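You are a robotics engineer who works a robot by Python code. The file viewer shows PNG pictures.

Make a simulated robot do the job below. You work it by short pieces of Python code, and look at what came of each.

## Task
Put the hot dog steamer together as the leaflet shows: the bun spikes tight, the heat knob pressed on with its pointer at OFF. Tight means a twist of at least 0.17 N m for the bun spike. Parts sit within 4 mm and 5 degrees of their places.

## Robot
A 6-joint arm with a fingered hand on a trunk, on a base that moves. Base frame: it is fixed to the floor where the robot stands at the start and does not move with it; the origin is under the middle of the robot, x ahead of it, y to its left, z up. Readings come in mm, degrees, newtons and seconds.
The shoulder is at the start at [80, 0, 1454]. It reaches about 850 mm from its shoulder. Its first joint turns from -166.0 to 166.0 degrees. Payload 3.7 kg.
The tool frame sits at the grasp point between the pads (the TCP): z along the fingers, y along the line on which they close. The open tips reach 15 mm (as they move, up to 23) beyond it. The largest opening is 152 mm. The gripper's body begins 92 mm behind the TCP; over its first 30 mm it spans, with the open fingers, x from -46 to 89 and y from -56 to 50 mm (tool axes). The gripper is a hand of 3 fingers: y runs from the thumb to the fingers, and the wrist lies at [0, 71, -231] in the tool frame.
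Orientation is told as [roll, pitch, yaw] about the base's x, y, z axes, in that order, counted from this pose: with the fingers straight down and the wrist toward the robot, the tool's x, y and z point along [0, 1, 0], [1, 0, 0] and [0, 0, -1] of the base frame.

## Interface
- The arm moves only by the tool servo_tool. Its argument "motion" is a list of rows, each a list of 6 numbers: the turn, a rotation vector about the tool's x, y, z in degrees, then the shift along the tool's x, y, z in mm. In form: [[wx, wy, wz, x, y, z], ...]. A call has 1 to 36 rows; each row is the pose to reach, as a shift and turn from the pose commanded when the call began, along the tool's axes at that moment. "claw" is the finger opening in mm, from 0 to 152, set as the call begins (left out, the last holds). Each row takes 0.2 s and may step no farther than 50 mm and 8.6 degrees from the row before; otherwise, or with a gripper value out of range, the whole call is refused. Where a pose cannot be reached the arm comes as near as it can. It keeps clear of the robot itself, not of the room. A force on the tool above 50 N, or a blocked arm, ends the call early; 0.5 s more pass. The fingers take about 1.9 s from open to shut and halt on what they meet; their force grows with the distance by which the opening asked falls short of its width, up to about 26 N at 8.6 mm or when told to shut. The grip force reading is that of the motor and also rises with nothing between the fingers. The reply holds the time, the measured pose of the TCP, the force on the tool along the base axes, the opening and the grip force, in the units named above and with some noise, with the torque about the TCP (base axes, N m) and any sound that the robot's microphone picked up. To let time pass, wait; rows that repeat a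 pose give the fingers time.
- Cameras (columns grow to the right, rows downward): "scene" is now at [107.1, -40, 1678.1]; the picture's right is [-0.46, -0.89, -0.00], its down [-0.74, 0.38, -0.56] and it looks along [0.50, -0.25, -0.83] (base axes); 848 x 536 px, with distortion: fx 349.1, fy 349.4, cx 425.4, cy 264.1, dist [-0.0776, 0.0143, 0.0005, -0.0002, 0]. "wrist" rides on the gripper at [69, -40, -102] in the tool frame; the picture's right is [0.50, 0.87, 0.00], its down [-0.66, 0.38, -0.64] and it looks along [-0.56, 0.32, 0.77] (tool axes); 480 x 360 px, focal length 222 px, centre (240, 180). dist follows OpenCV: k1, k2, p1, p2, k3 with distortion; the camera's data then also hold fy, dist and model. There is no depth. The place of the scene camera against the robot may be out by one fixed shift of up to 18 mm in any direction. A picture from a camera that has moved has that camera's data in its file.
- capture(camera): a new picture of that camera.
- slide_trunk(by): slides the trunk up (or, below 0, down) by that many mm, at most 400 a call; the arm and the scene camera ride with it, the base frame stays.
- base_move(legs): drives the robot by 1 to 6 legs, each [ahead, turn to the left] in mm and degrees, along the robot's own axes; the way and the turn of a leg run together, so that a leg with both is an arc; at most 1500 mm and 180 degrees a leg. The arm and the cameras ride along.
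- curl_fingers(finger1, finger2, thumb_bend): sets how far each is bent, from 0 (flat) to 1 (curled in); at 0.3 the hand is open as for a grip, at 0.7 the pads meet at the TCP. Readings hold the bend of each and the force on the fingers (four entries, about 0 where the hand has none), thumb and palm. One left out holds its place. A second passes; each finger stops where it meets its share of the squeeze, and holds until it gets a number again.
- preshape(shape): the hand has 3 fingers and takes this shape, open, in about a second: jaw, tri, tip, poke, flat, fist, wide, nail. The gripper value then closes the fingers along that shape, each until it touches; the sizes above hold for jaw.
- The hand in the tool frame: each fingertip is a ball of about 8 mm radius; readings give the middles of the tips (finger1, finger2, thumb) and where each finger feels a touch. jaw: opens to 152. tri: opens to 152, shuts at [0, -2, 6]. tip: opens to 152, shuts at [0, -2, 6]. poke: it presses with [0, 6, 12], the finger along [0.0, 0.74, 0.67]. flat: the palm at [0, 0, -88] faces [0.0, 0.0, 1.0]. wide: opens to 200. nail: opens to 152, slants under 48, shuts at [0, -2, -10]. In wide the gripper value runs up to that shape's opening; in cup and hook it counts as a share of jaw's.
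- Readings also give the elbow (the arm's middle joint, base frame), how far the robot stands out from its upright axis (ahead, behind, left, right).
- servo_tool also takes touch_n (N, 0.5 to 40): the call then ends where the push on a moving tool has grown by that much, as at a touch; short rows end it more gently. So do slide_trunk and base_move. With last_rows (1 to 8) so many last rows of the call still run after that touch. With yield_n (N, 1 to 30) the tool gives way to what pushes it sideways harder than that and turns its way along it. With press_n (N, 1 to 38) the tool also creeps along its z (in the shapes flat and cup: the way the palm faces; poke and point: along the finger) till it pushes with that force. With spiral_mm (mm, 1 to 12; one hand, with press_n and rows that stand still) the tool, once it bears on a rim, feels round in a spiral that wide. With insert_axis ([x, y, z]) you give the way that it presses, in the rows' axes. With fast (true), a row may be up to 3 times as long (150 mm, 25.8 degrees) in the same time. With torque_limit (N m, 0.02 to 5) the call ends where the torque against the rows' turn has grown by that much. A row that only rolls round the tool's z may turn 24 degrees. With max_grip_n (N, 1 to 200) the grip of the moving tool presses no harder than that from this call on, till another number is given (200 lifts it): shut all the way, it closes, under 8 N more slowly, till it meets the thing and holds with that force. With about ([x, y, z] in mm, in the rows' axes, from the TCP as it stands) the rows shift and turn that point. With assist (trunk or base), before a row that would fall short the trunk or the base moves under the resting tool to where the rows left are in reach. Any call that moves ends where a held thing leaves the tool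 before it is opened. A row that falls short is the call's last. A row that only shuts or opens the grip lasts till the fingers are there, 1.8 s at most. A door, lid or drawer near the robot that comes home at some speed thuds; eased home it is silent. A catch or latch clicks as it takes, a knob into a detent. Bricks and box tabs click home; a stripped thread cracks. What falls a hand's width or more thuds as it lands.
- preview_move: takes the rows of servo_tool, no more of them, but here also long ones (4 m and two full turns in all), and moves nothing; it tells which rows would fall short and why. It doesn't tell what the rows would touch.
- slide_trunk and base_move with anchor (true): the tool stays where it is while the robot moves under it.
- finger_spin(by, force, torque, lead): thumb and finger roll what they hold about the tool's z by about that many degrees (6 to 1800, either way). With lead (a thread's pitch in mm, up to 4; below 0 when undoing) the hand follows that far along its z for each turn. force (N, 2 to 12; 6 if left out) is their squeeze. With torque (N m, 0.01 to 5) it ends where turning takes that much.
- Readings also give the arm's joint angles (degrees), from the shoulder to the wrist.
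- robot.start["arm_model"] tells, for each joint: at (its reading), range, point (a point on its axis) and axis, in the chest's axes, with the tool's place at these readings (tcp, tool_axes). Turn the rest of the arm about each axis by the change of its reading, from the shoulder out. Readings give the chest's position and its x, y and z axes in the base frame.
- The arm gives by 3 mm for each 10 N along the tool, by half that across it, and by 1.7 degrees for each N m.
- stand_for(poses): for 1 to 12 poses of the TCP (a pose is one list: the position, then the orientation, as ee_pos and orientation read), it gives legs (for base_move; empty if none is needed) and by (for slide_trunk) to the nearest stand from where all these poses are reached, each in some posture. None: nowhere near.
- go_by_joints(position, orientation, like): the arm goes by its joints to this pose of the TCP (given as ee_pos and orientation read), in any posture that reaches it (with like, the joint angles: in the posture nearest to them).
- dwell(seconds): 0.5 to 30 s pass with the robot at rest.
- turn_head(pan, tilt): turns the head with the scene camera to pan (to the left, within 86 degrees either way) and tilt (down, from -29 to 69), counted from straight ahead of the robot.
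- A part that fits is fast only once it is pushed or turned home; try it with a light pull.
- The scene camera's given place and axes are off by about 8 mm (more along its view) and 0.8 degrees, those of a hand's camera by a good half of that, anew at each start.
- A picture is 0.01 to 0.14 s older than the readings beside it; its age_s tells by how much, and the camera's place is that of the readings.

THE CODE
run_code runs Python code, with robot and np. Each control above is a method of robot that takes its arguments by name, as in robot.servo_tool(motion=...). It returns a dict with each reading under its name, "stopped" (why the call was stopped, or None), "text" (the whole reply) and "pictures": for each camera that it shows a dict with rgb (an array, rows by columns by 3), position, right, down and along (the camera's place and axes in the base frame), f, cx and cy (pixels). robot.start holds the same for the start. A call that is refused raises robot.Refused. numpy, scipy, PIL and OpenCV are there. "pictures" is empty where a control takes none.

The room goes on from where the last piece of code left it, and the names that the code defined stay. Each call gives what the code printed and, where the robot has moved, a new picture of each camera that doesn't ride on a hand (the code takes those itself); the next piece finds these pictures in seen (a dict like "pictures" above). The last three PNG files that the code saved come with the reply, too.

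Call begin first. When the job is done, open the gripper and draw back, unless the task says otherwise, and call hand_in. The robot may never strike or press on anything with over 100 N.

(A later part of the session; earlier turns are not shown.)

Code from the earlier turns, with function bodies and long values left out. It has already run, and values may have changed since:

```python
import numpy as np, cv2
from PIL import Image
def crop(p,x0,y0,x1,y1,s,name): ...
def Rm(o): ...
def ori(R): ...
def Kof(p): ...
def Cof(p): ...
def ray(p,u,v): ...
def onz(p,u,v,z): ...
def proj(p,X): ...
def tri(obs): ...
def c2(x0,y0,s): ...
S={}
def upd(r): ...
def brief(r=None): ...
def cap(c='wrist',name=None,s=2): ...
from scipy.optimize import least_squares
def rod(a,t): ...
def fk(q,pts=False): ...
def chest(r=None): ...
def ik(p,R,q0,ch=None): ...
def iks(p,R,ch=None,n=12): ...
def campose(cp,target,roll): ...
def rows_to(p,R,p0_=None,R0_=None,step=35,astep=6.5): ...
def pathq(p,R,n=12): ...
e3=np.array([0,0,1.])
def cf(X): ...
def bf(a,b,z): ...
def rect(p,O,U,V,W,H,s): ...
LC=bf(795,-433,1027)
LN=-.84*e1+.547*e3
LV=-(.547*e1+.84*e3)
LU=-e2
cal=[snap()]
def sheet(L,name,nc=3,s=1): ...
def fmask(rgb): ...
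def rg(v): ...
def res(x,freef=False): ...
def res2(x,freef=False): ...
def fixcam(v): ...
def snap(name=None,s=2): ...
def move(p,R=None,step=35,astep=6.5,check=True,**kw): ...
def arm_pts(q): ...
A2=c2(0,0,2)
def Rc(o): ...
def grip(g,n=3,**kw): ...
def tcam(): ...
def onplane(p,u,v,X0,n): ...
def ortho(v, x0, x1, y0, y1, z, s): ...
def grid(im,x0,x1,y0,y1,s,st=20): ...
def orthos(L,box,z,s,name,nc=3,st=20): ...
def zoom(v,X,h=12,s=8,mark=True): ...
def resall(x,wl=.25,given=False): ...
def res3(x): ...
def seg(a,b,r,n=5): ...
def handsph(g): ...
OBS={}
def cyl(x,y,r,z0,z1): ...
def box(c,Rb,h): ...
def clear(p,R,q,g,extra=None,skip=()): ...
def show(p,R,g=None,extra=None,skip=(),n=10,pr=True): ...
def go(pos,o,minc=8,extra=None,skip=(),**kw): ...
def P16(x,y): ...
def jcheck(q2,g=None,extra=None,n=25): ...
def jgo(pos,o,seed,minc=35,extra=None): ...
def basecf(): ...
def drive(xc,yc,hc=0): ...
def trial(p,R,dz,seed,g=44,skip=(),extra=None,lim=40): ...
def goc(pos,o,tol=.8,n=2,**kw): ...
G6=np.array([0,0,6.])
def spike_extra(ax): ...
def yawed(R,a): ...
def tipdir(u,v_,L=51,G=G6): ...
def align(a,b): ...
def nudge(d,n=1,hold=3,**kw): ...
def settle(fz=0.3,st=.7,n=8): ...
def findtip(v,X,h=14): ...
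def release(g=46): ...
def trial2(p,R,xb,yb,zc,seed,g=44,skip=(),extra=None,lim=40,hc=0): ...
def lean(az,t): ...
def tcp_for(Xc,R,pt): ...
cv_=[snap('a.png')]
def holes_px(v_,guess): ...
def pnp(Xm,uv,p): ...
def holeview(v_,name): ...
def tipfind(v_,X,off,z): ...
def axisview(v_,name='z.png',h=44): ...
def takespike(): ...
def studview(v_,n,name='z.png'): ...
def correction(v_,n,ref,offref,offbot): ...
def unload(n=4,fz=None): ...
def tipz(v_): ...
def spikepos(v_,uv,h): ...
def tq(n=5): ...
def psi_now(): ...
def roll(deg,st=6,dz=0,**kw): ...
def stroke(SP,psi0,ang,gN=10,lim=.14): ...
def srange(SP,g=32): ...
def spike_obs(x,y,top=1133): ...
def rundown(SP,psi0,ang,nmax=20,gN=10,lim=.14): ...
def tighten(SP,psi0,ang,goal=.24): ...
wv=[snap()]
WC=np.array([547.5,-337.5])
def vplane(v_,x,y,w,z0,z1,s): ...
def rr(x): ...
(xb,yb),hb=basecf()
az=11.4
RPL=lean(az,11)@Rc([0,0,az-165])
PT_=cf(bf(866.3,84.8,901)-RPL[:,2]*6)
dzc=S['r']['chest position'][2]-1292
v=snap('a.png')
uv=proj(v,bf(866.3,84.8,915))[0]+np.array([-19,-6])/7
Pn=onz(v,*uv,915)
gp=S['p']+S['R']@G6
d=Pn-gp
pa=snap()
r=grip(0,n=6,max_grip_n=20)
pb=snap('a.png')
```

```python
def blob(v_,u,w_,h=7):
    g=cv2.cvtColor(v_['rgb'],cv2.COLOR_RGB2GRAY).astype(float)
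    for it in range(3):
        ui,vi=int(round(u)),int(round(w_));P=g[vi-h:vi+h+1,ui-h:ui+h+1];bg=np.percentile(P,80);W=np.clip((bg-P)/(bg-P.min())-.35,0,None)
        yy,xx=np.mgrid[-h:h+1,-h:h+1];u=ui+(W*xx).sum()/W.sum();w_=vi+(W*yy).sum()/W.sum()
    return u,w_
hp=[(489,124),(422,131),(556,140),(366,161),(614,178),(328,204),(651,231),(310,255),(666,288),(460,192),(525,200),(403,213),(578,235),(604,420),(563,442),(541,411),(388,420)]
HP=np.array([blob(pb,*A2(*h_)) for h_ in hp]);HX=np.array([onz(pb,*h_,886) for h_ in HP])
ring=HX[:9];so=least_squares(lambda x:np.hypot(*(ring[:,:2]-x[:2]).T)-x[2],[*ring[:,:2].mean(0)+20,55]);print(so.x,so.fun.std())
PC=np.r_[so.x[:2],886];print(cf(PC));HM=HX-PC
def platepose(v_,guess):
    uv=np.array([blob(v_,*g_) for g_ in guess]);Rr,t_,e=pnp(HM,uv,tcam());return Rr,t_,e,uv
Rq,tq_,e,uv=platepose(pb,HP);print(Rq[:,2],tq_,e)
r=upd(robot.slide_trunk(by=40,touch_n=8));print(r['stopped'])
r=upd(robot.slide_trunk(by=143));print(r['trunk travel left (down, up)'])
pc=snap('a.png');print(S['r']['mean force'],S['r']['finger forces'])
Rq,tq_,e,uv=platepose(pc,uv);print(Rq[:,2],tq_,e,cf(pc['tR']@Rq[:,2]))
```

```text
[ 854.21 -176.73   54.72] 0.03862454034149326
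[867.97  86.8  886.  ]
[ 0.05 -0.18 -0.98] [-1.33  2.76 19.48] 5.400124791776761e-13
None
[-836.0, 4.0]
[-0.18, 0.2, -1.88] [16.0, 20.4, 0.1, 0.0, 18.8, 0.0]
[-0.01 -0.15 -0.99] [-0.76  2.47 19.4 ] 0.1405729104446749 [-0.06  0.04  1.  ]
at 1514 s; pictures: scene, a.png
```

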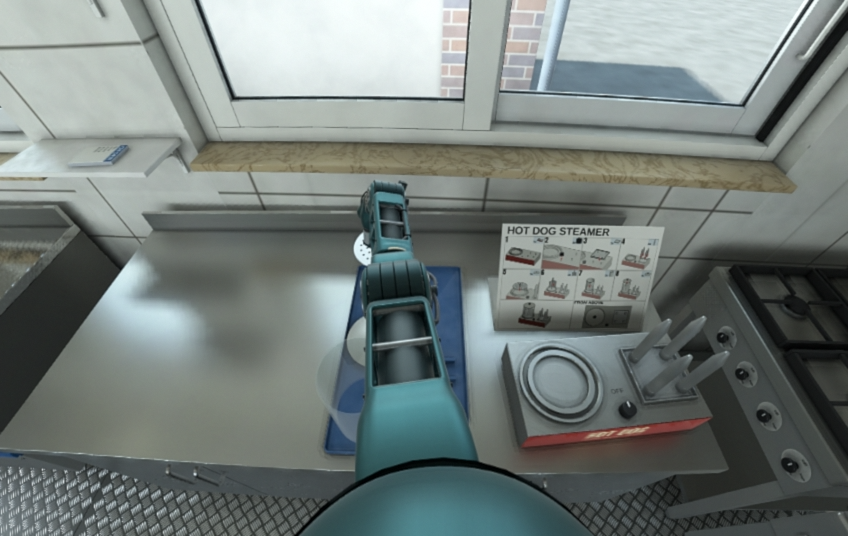

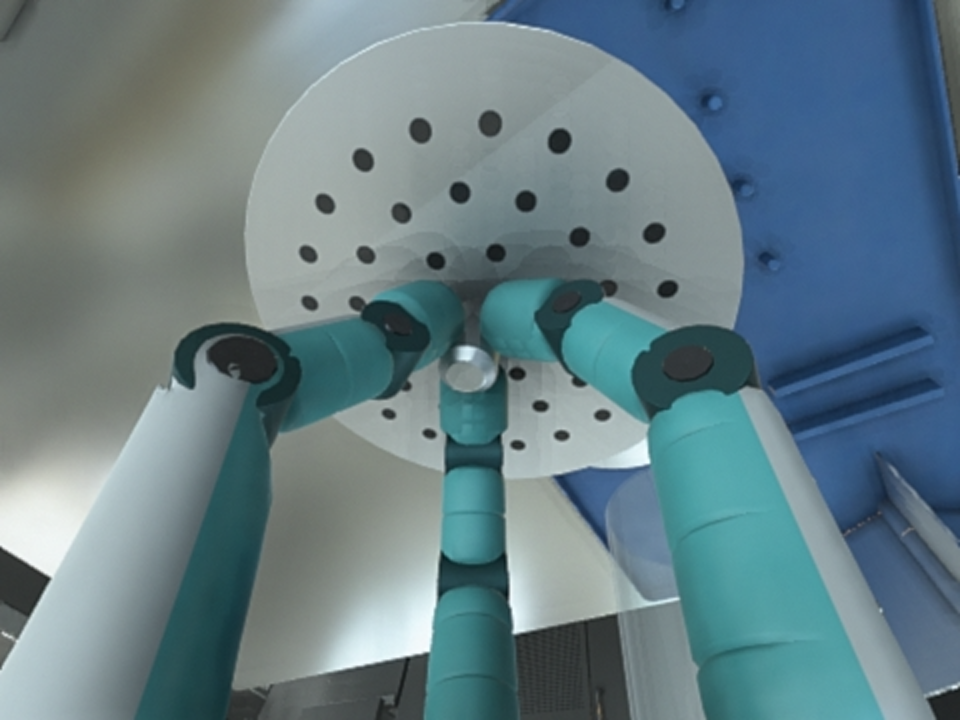

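```python
def disc(Rr,t_,rad,z=0,r=7,n=16): return np.array([np.r_[Rr@np.array([rad*np.cos(a),rad*np.sin(a),z])+t_,r] for a in np.linspace(0,2*np.pi,n,endpoint=False)])
EP=disc(Rq,tq_,68,-6)
def level(R,n_tool): return align(R@n_tool,e3)@R
R1=level(pc['tR'],Rq[:,2])
go((760,-40,1130),yawed(R1,-10),extra=EP,step=25)
go((620,-240,1110),yawed(R1,-32),extra=EP,step=25)
go((WC[0],WC[1],1040),yawed(R1,-45),extra=EP,step=25)
pd_=snap();Rq,tq_,e,uv=platepose(pd_,uv);print(Rq[:,2],tq_,e,cf(pd_['tR']@Rq[:,2]))
R2=level(yawed(R1,-45),Rq[:,2])
go(tcp_for((*WC,1003),R2,tq_),R2,step=15)
pe=snap('a.png');Rq,tq_,e,uv=platepose(pe,uv);print(Rq[:,2],tq_,e,cf(pe['tR']@Rq[:,2]),cf(pe['tp']+pe['tR']@tq_))
def circ(im,box,s,c,r,col=(255,0,0)):
    x0,x1,y0,y1=box
    for a in np.linspace(0,6.283,60): cv2.circle(im,(int((y1-c[1]-r*np.sin(a))*s),int((x1-c[0]-r*np.cos(a))*s)),1,col,-1)
    return im
bx=(440,660,-450,-230);Image.fromarray(circ(grid(ortho(pe,*bx,977,4),*bx,4),bx,4,WC,91.5)).save('b.png')
```

```text
err 0.0 q [3, 37, 0, 88, 14, -79, 165] dq 13 {}
err 0.0 q [30, 22, 0, 113, 17, -88, 164] dq 4 {}
err 0.0 q [46, 14, 0, 107, 20, -77, 158] dq 2 {}
[-0.   -0.13 -0.99] [-0.68  2.19 19.46] 0.16606668986038642 [-0.02 -0.    1.  ]
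err 0.0 q [46, 13, 0, 104, 19, -74, 157] dq 0 {}
[ 0.   -0.14 -0.99] [-0.66  2.26 19.57] 0.1935402142153606 [ 0.   -0.01  1.  ] [ 547.72 -338.04 1002.3 ]
at 1522 s; pictures: scene, a.png, b.png
```

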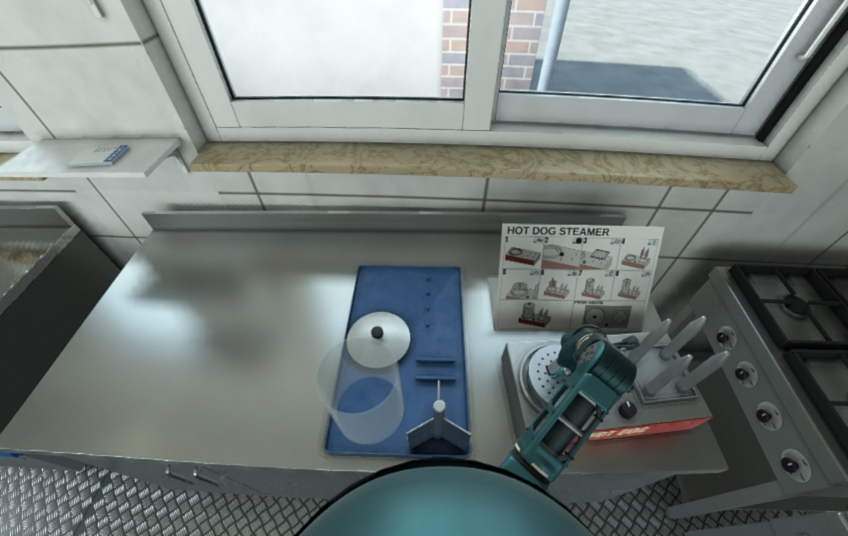

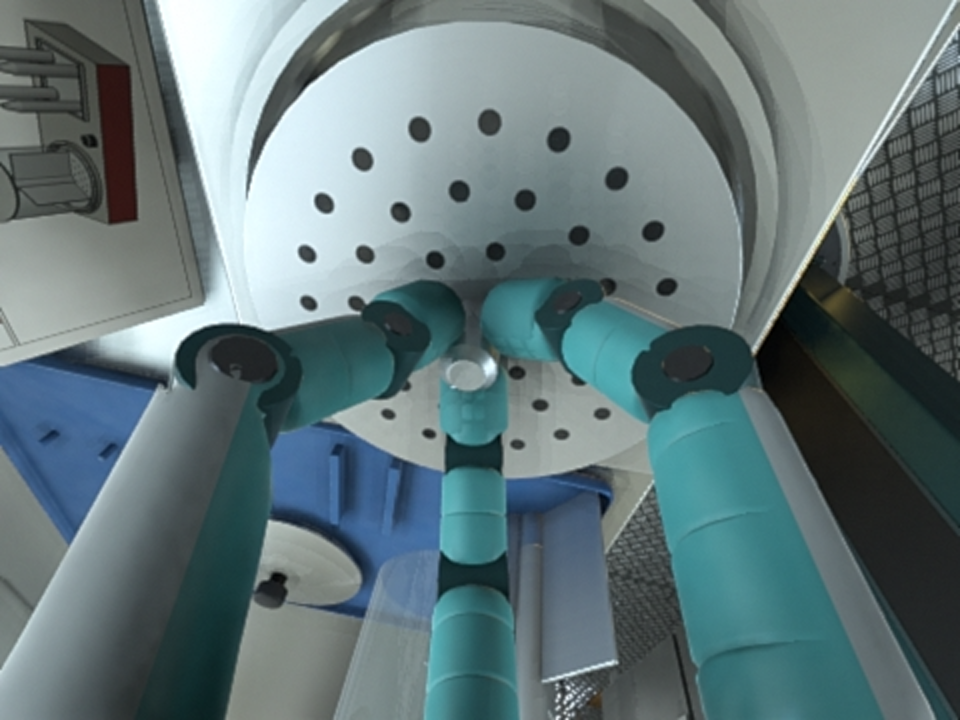

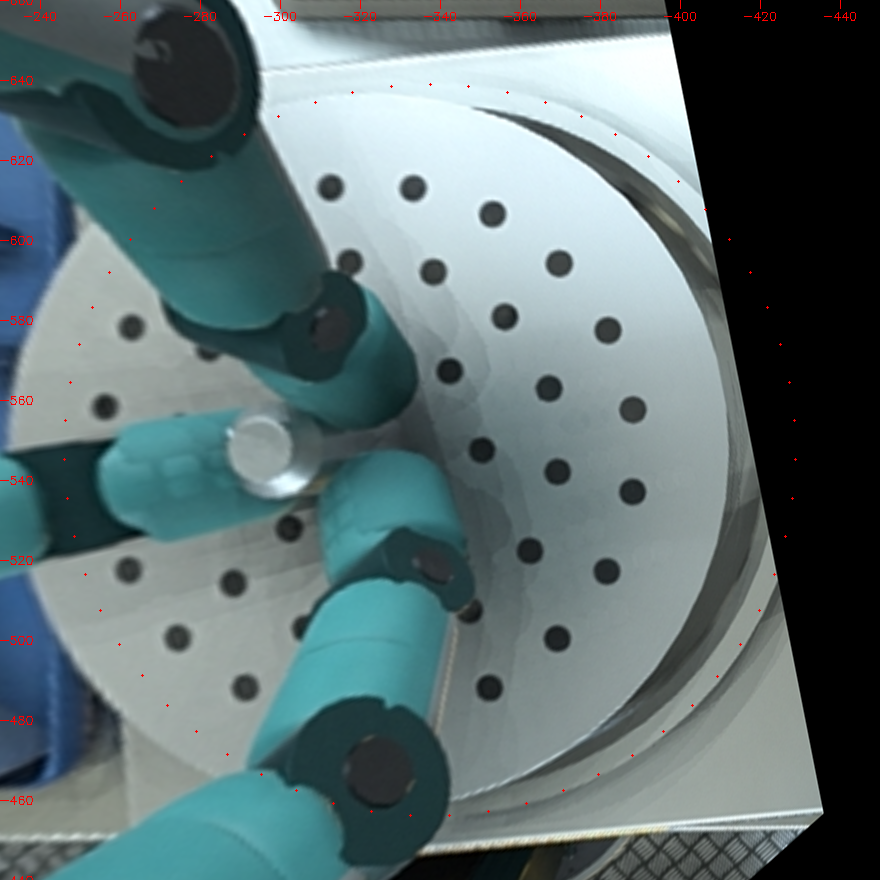

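```python
nudge(bf(0,-.3,-8),n=3,hold=1)
r=nudge([0,0,-20],n=18,hold=0,touch_n=2);print(cf(S['p']),r['wrist_force'],r['wrist_torque'])
settle(fz=1.0,st=.8,n=5)
pf=snap('a.png');Rq,tq_,e,uv=platepose(pf,uv);print(e,cf(pf['tR']@Rq[:,2]),cf(pf['tp']+pf['tR']@tq_),S['r']['mean force'],S['r']['wrist_torque'])
```

```text
STOPPED stopped in row 11: the force on the tool changed by as much as was asked; the commanded pose now lies on the row's line, as far along as the tool got
[ 546.72 -338.08 1003.7 ] [-0.1, -1.8, -1.4] [0.04, -0.01, 0.01]
[ 546.69 -337.98 1003.7 ] [-0.56, -1.71, -0.66]
[ 545.61 -337.9  1002.9 ] [-0.7, -2.52, 0.85]
[ 545.52 -337.93 1002.9 ] [0.3, -2.78, 1.91]
0.32327397348387876 [ 0.01 -0.03  1.  ] [ 546.13 -337.31  983.46] [0.58, -2.65, 1.79] [0.04, 0.01, -0.05]
at 1530 s; pictures: scene, a.png
```

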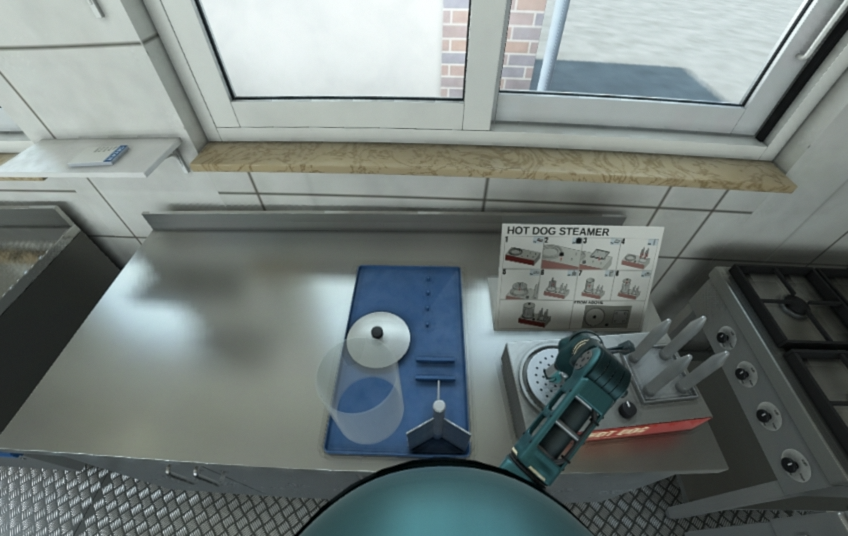

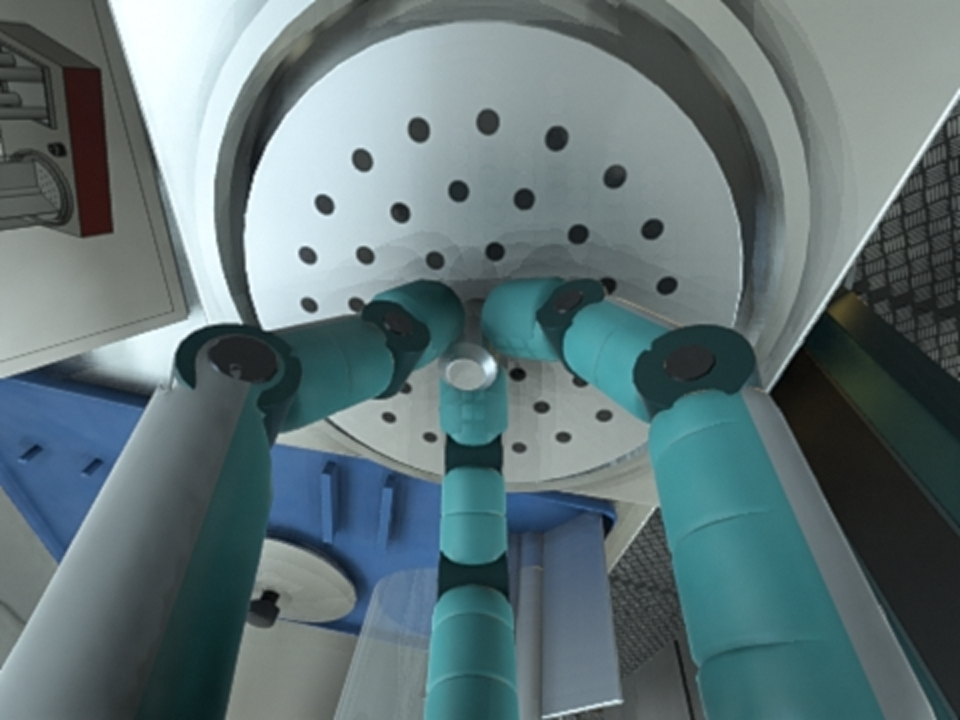

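```python
for k in range(7):
    f=np.array(S['r']['mean force']);d=np.r_[np.clip(f[:2]*.35,-1,1),-.9 if f[2]<3.5 else 0]
    r=nudge(d);v=snap();Rq,tq_,e,uv=platepose(v,uv);print(cf(v['tR']@Rq[:,2]).round(3)*100,cf(v['tp']+v['tR']@tq_),S['r']['mean force'])
    f=np.array(S['r']['mean force'])
    if f[2]>3.5 and np.hypot(*f[:2])<1.3: break
crop(v,0,0,480,360,2,'a.png')
```

```text
[  0.   0. 100.] [ 546.97 -337.48  982.12] [-0.49, 0.09, 0.18]
[ -0.  -0. 100.] [ 547.05 -337.67  982.13] [0.23, 0.77, 0.18]
[  0.1  -0.  100. ] [ 547.1  -337.71  982.06] [0.67, -0.28, 2.35]
[  0.   0. 100.] [ 547.2  -337.75  982.09] [-0.04, -0.07, 4.0]
at 1538 s; pictures: scene, a.png
```

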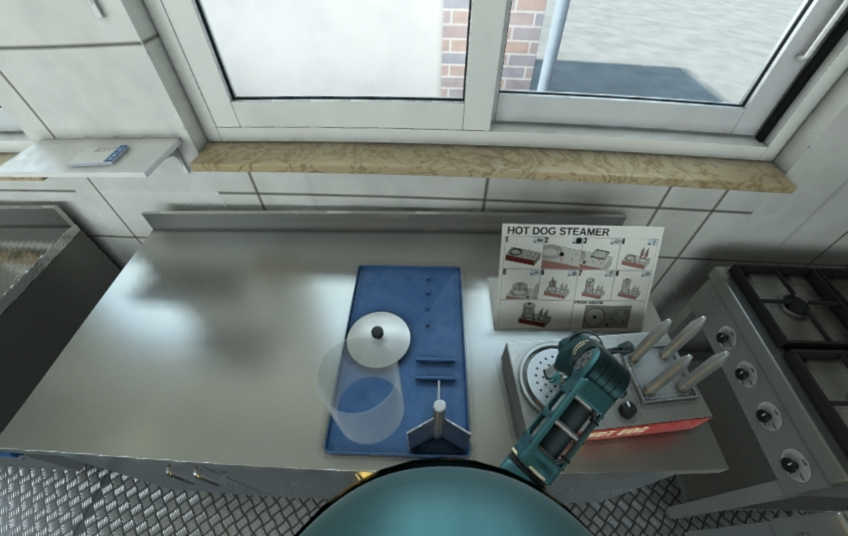

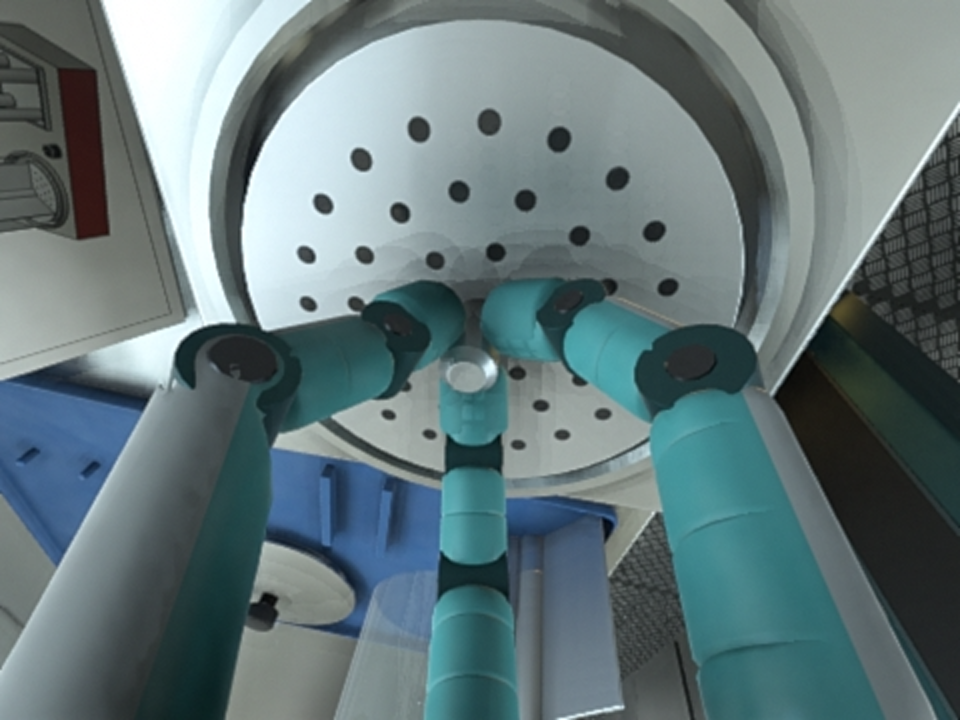

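```python
grip(0,n=2,max_grip_n=3);grip(40,n=3);nudge([0,0,45],n=4,hold=0);grip(152,n=1)
OBS['plate']=cyl(*WC,92,966,983);OBS['pin']=cyl(*WC,9,966,1012)
go((560,-330,1080),lean(-30,10)@Rc([0,0,-175]));v=snap('a.png');wv.append(v)
Image.fromarray(vplane(v,*WC,200,950,1020,5)).save('c.png')
# leaflet panels averaged from earlier close views
n_=LN+.29*LU/100+3.21*LV/100;n_/=np.linalg.norm(n_);U_=LU-n_*(LU@n_);U_/=np.linalg.norm(U_);V_=np.cross(U_,n_);V_*=np.sign(V_@LV);O_=LC-23.4*LN
sheet([rect(x,O_-U_*170+V_*-25,U_,V_,380,190,4) for x in (cal[0],cal[1])],'b.png',1)
```

```text
err 0.0 q [46, 19, 0, 109, 32, -89, 139] dq 2 {}
at 1546 s; pictures: scene, a.png, c.png, b.png
```

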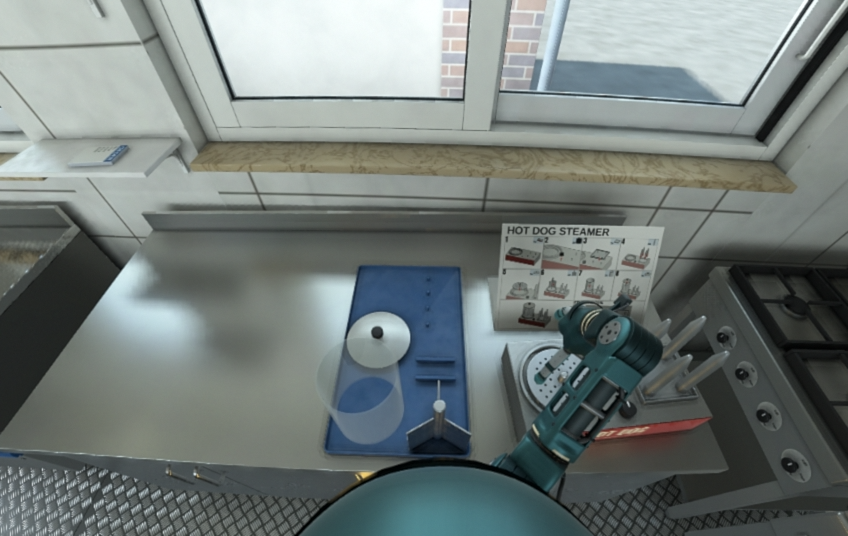

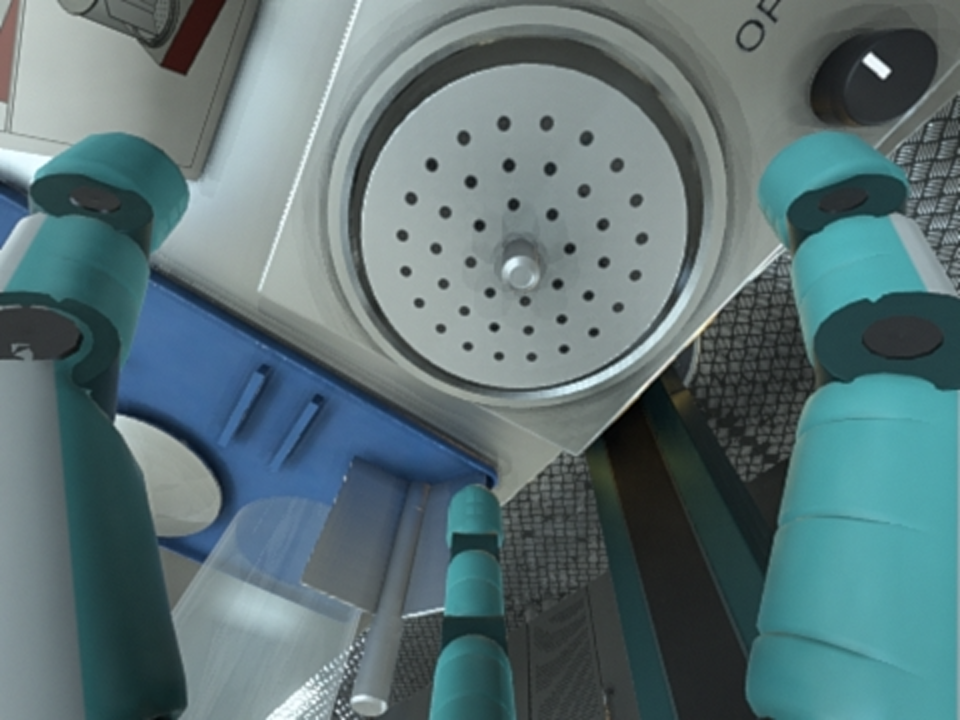

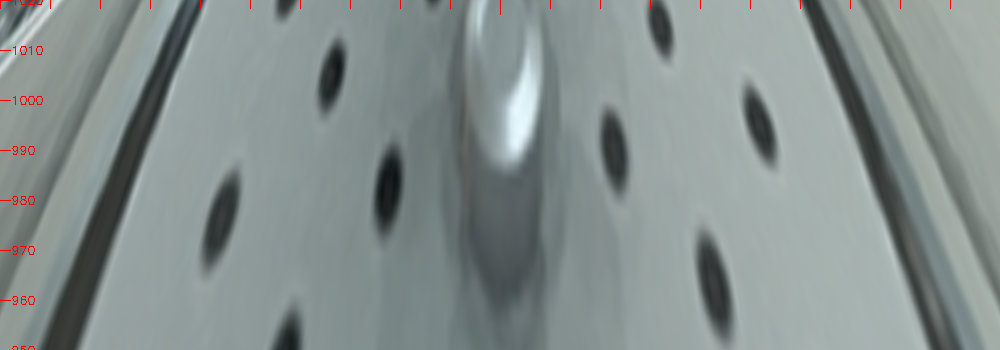

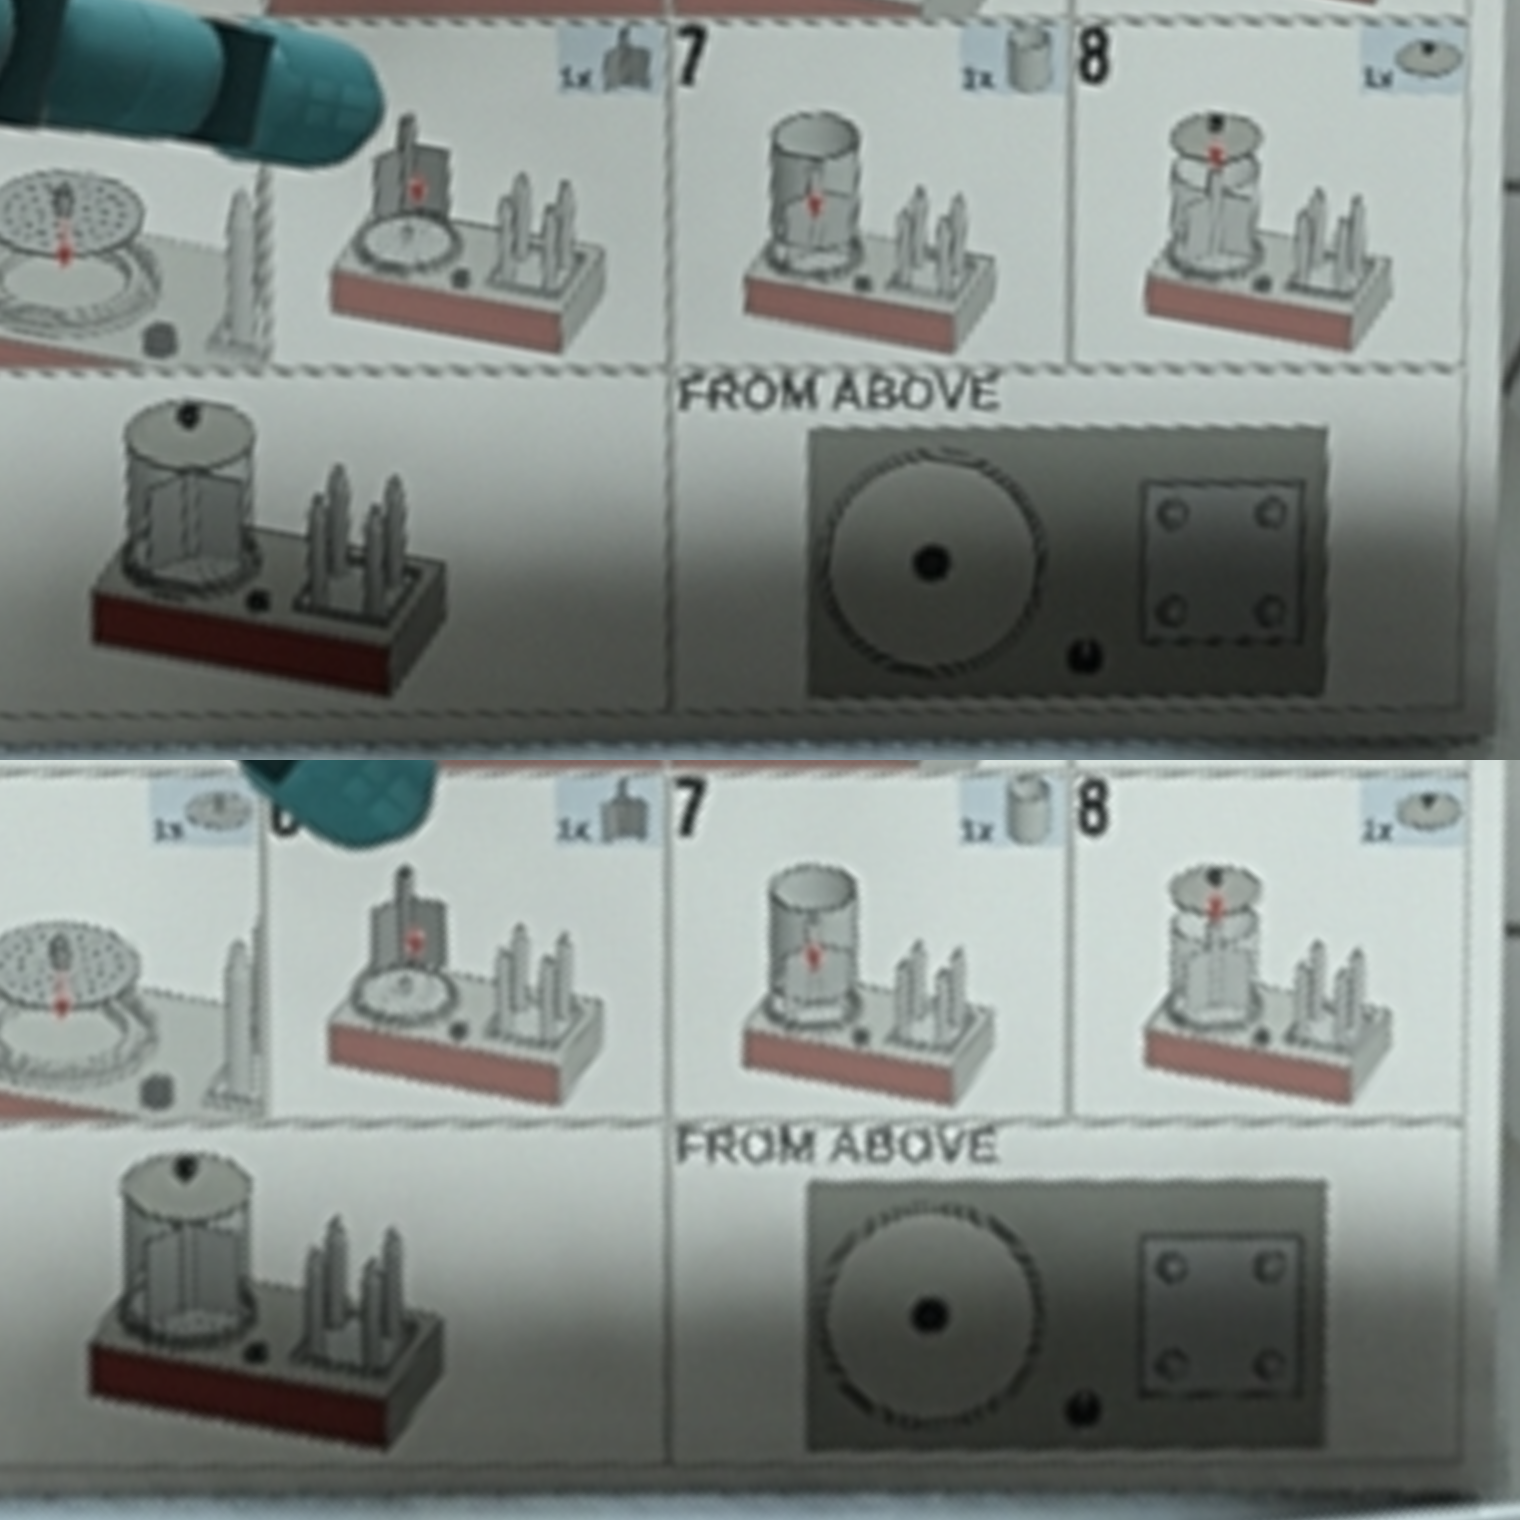

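```python
print([cf(onz(cv_[0],*A2(u,w_),0)) for u,w_ in [(330,490),(420,488),(690,515)]])
r=upd(robot.turn_head(pan=80,tilt=60));sa=cap('scene');r=upd(robot.turn_head(pan=-80,tilt=60));sb=cap('scene');r=upd(robot.turn_head(pan=0,tilt=48))
bx=(-1200,500,-1200,1000)
sheet([grid(ortho(x,*bx,0,.3),*bx,.3,200) for x in (sa,sb,cv_[0],wv[1])],'a.png',2)
sheet([sa,sb],'b.png',2)
```

```text
[array([-797.94,  700.18,    0.  ]), array([-807.42,  310.68,    0.  ]), array([-1056.48,  -850.42,     0.  ])]
at 1552 s; pictures: scene, a.png, b.png
```

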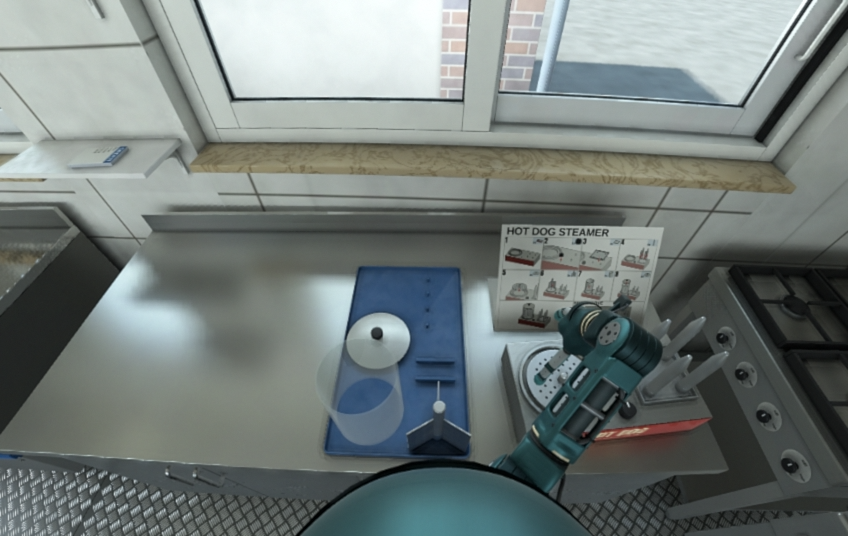

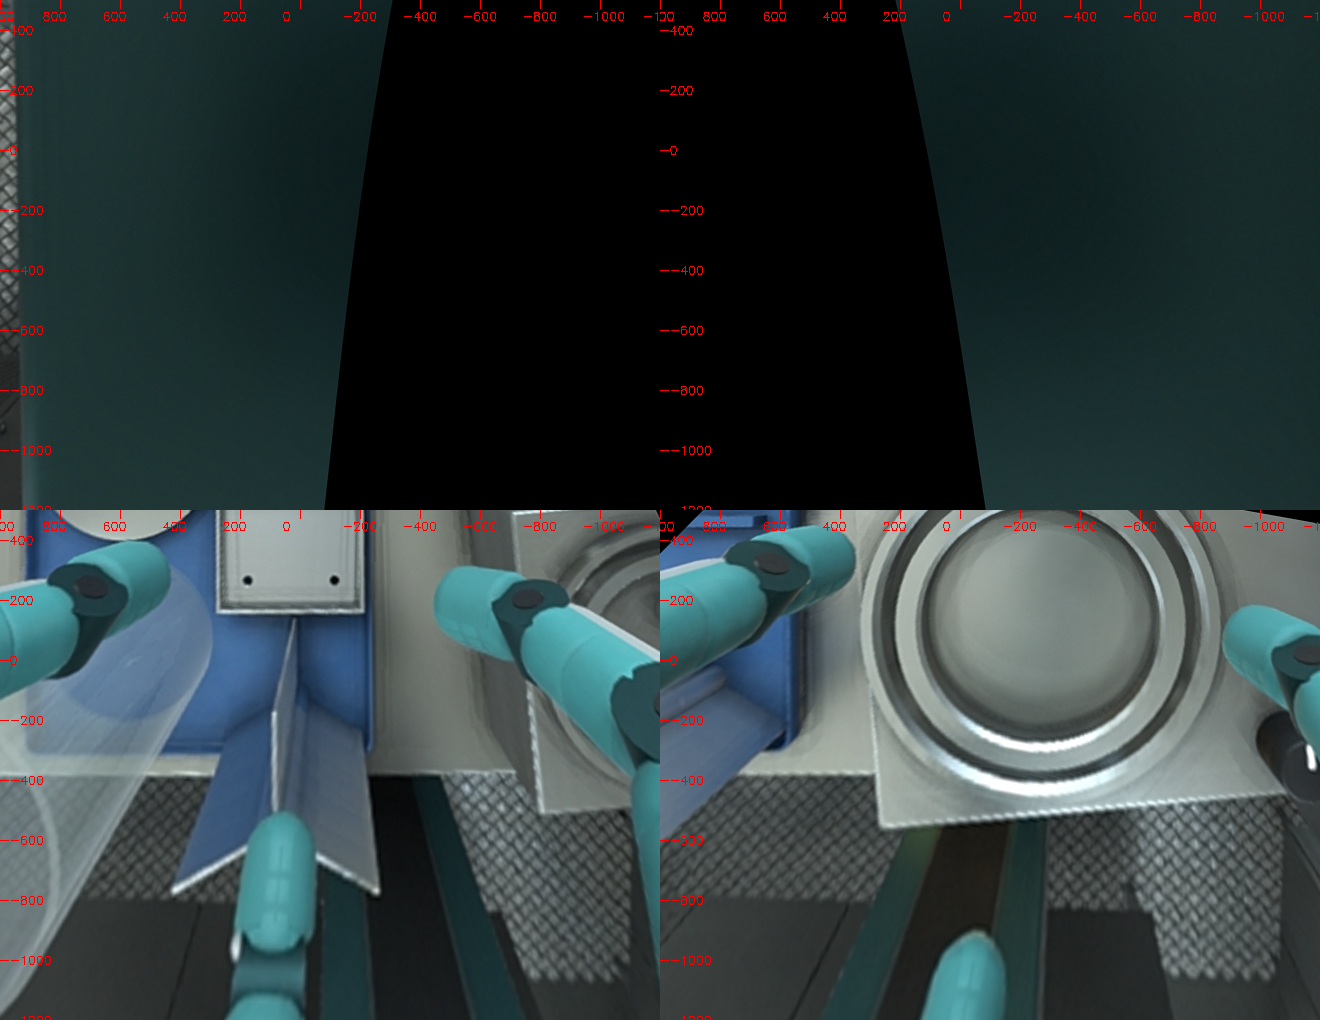

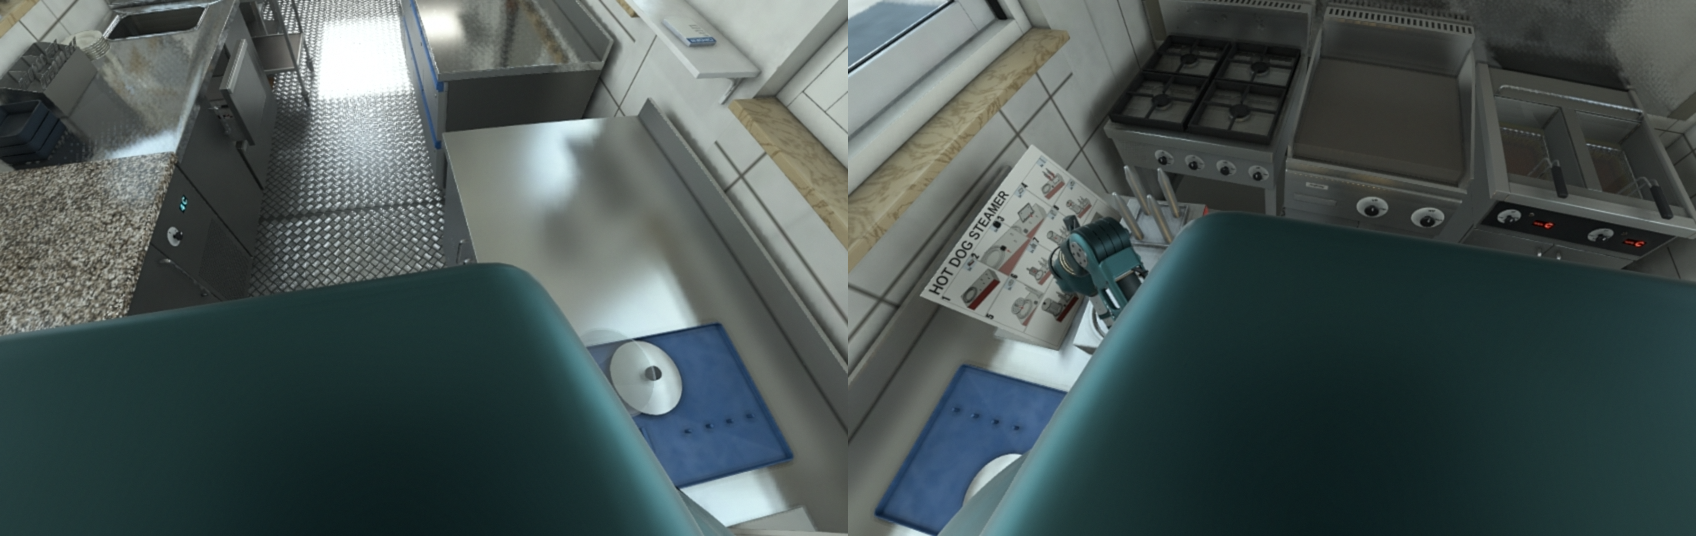

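```python
for xb in (-70,-100):
    print('xb',xb)
    T2=lambda pos,psi,zc=1476,g=30,skip=():trial2(bf(*pos),Rc([0,0,psi]),xb,-54,zc,[20,50,0,60,20,-80,150],g=g,skip=skip,lim=45)
    for psi in (-105,-112,-120): print('div pick',psi,T2((458,-65,1038),psi,skip=('divpost',)),'place',T2((*WC,1185),psi-85),T2((*WC,1145),psi-85))
    for psi in (-150,): print('glass pick',T2((508,97,1062),psi,g=185,skip=('glass',)),T2((508,97,1200),psi,g=185))
    for psi in (-180,-190): print('glass place',T2((*WC,1365),psi,g=165),T2((*WC,1153),psi,g=165))
    print('lid',T2((694,94,925),-155,zc=1200,skip=('lid','glass')))
```

```text
xb -70
div pick -105 ([11, 27, 0, 88, 42, -106, 110], 0, {'glass': (16, 'h38'), 'fin0': (20, 'h15'), 'fin1': (21, 'h47'), 'fin2': (19, 'h31')}) place ([30, 56, 0, 65, 13, -83, 163], 0, {}) ([30, 53, 0, 63, 13, -77, 161], 0, {})
div pick -112 ([10, 26, 0, 90, 40, -103, 116], 0, {'glass': (16, 'h38'), 'fin0': (21, 'h15'), 'fin1': (21, 'h31'), 'fin2': (20, 'h31')}) place ([29, 55, 0, 66, 8, -82, 170], 0, {}) ([29, 52, 0, 64, 8, -76, 169], 0, {})
div pick -120 ([10, 24, 0, 93, 38, -99, 122], 0, {'glass': (18, 'h38'), 'fin0': (21, 'h47'), 'fin1': (21, 'h31'), 'fin2': (20, 'h31')}) place ([29, 55, 0, 66, 5, -82, 172], 18, {}) ([29, 52, 0, 64, 5, -76, 172], 16, {})
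glass pick ([-15, 31, 0, 87, 10, -79, 166], 0, {}) ([-15, 43, 0, 97, 10, -101, 170], 0, {})
glass place ([31, 77, 0, 58, 20, -99, 158], 0, {}) ([31, 54, 0, 61, 20, -80, 151], 0, {})
glass place ([30, 76, 0, 61, 13, -98, 166], 0, {}) ([30, 53, 0, 63, 13, -78, 162], 0, {})
lid ([-11, 79, 0, 14, 12, -51, 162], 19, {'counter': (36, 'h15')})
xb -100
div pick -105 ([10, 32, 0, 79, 41, -103, 108], 0, {'glass': (16, 'h38'), 'fin0': (20, 'h15'), 'fin1': (21, 'h47'), 'fin2': (19, 'h31')}) place ([29, 61, 0, 52, 12, -75, 162], 0, {}) ([29, 59, 0, 49, 13, -70, 161], 0, {})
div pick -112 ([10, 31, 0, 81, 40, -99, 114], 0, {'glass': (16, 'h38'), 'fin0': (21, 'h15'), 'fin1': (21, 'h31'), 'fin2': (20, 'h31')}) place ([28, 61, 0, 53, 7, -75, 170], 0, {}) ([28, 58, 0, 50, 7, -69, 169], 0, {})
div pick -120 ([9, 29, 0, 84, 37, -96, 121], 0, {'glass': (18, 'h38'), 'fin0': (21, 'h47'), 'fin1': (21, 'h31'), 'fin2': (20, 'h31')}) place ([28, 61, 0, 53, 5, -74, 172], 20, {}) ([28, 59, 0, 49, 6, -68, 172], 18, {})
glass pick ([-14, 36, 0, 77, 11, -75, 165], 0, {}) ([-14, 47, 0, 88, 10, -96, 169], 0, {})
glass place ([30, 83, 0, 43, 19, -90, 156], 0, {}) ([30, 61, 0, 46, 20, -72, 150], 0, {})
glass place ([29, 82, 0, 46, 12, -90, 166], 0, {}) ([29, 59, 0, 50, 13, -71, 161], 0, {})
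lid ([-10, 79, 0, 14, 12, -46, 160], 39, {'counter': (36, 'h15')})
at 1552 s; pictures: none, as the robot has not moved
```

```python
grip(42,n=2)
go((580,-300,1190),lean(-30,12)@Rc([0,0,-178]))
go((700,-150,1240),lean(-10,15)@Rc([0,0,-165]))
r=upd(robot.base_move(legs=[[-183,0]]));print(r['stopped'],basecf(),cf(S['p']))
go((470,-80,1140),(0,0,-135));dv=[snap()]
go((458,-65,1095),(0,0,-110));dv.append(snap('a.png'))
orthos(dv,(380,560,-155,25),1005,3.5,'b.png',2,20)
sheet([zoom(x,bf(457,-65,1058),28,7) for x in dv],'z.png',2)
```

```text
err 0.0 q [41, 29, 0, 121, 28, -104, 155] dq 2 {}
err 0.0 q [17, 39, 0, 113, 20, -100, 161] dq 3 {}
None (array([-67.34, -56.  ]), 1.4999999999999982) [ 519.57 -153.14 1240.8 ]
err 0.0 q [12, 32, 0, 104, 34, -108, 144] dq 2 {}
err 0.0 q [11, 30, 0, 97, 43, -112, 122] dq 2 {'divpost': (23, 'h31')}
at 1564 s; pictures: scene, a.png, b.png, z.png
```

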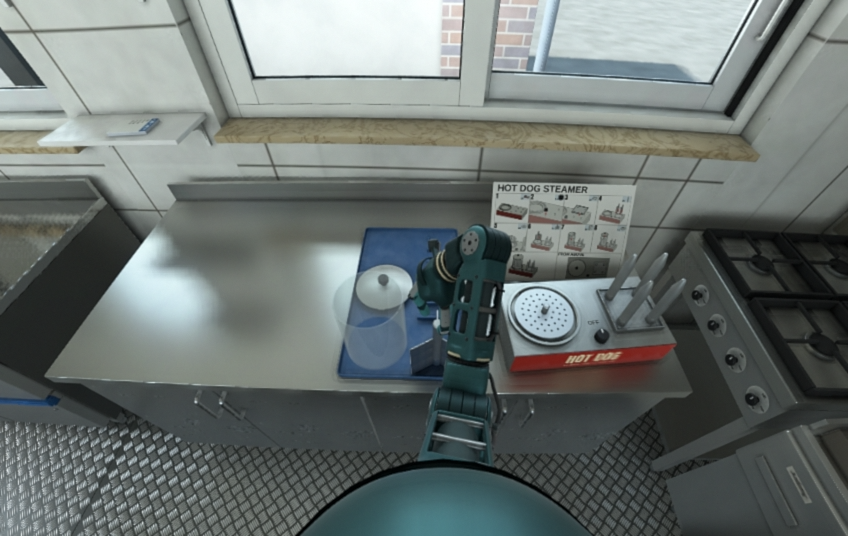

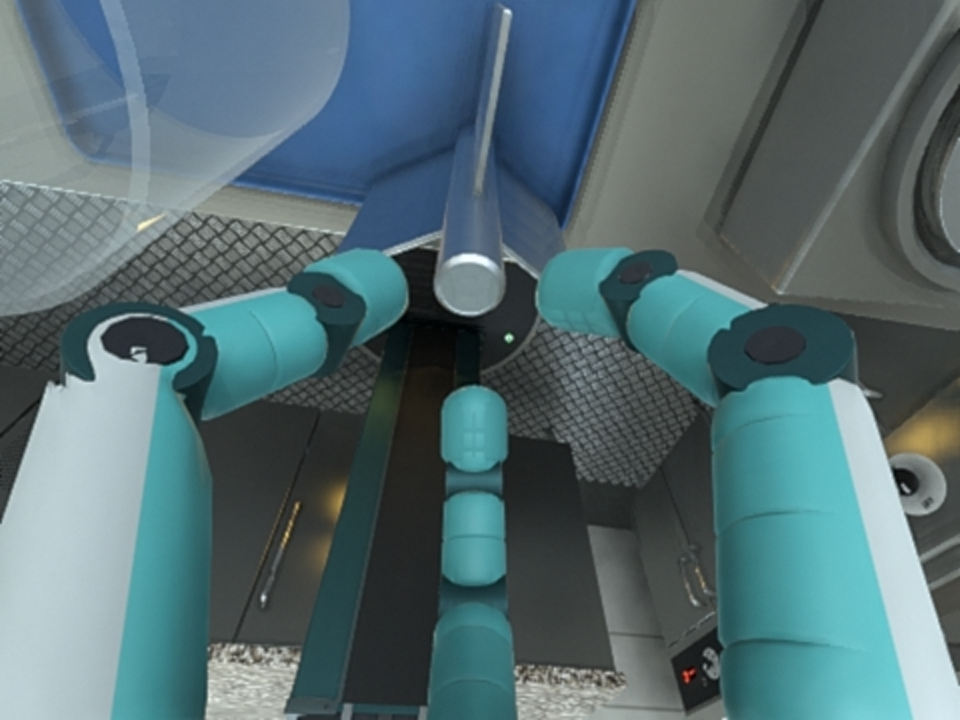

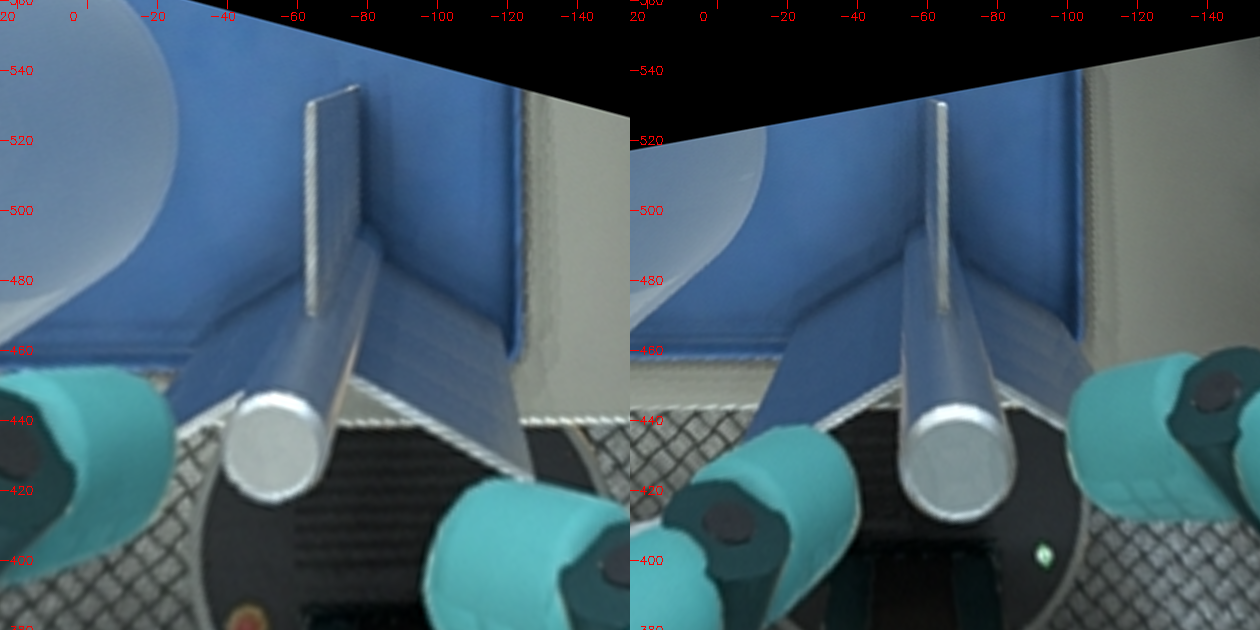

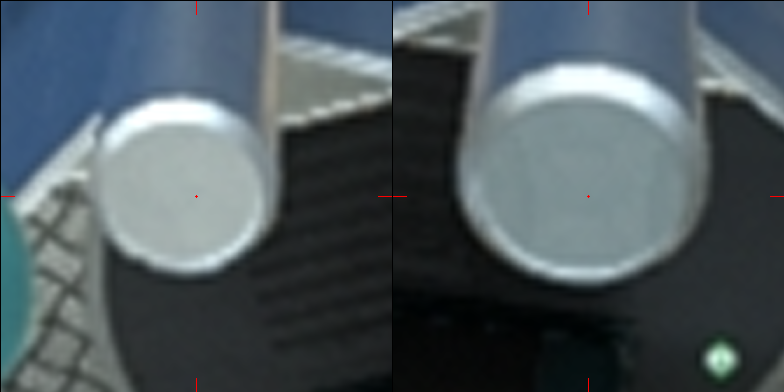

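```python
X0_=bf(457,-65,1058)
X,e=tri([(dv[0],*(proj(dv[0],X0_)[0]+np.array([-13,-4])/7)),(dv[1],*(proj(dv[1],X0_)[0]+np.array([-5,-15])/7)),(cv_[1],*A2(387,652))]);print(cf(X),e)
DP=cf(onz(dv[1],*(proj(dv[1],X0_)[0]+np.array([-5,-15])/7),X[2]));print(DP,cf(S['p']))
d=bf(*DP)-S['p'];d[2]=0
nudge(d,hold=1)
r=nudge([0,0,DP[2]-22-S['p'][2]],n=8,hold=0,touch_n=2.5);print(cf(S['p']))
da=snap('a.png');axisview(da,h=22)
```

```text
[ 458.65  -64.06 1058.68] [0.5, 0.4, 0.2]
[ 458.94  -64.2  1058.68] [ 458.11  -66.03 1093.6 ]
[ 458.25  -63.15 1037.  ]
at 1568 s; pictures: scene, a.png, z.png
```

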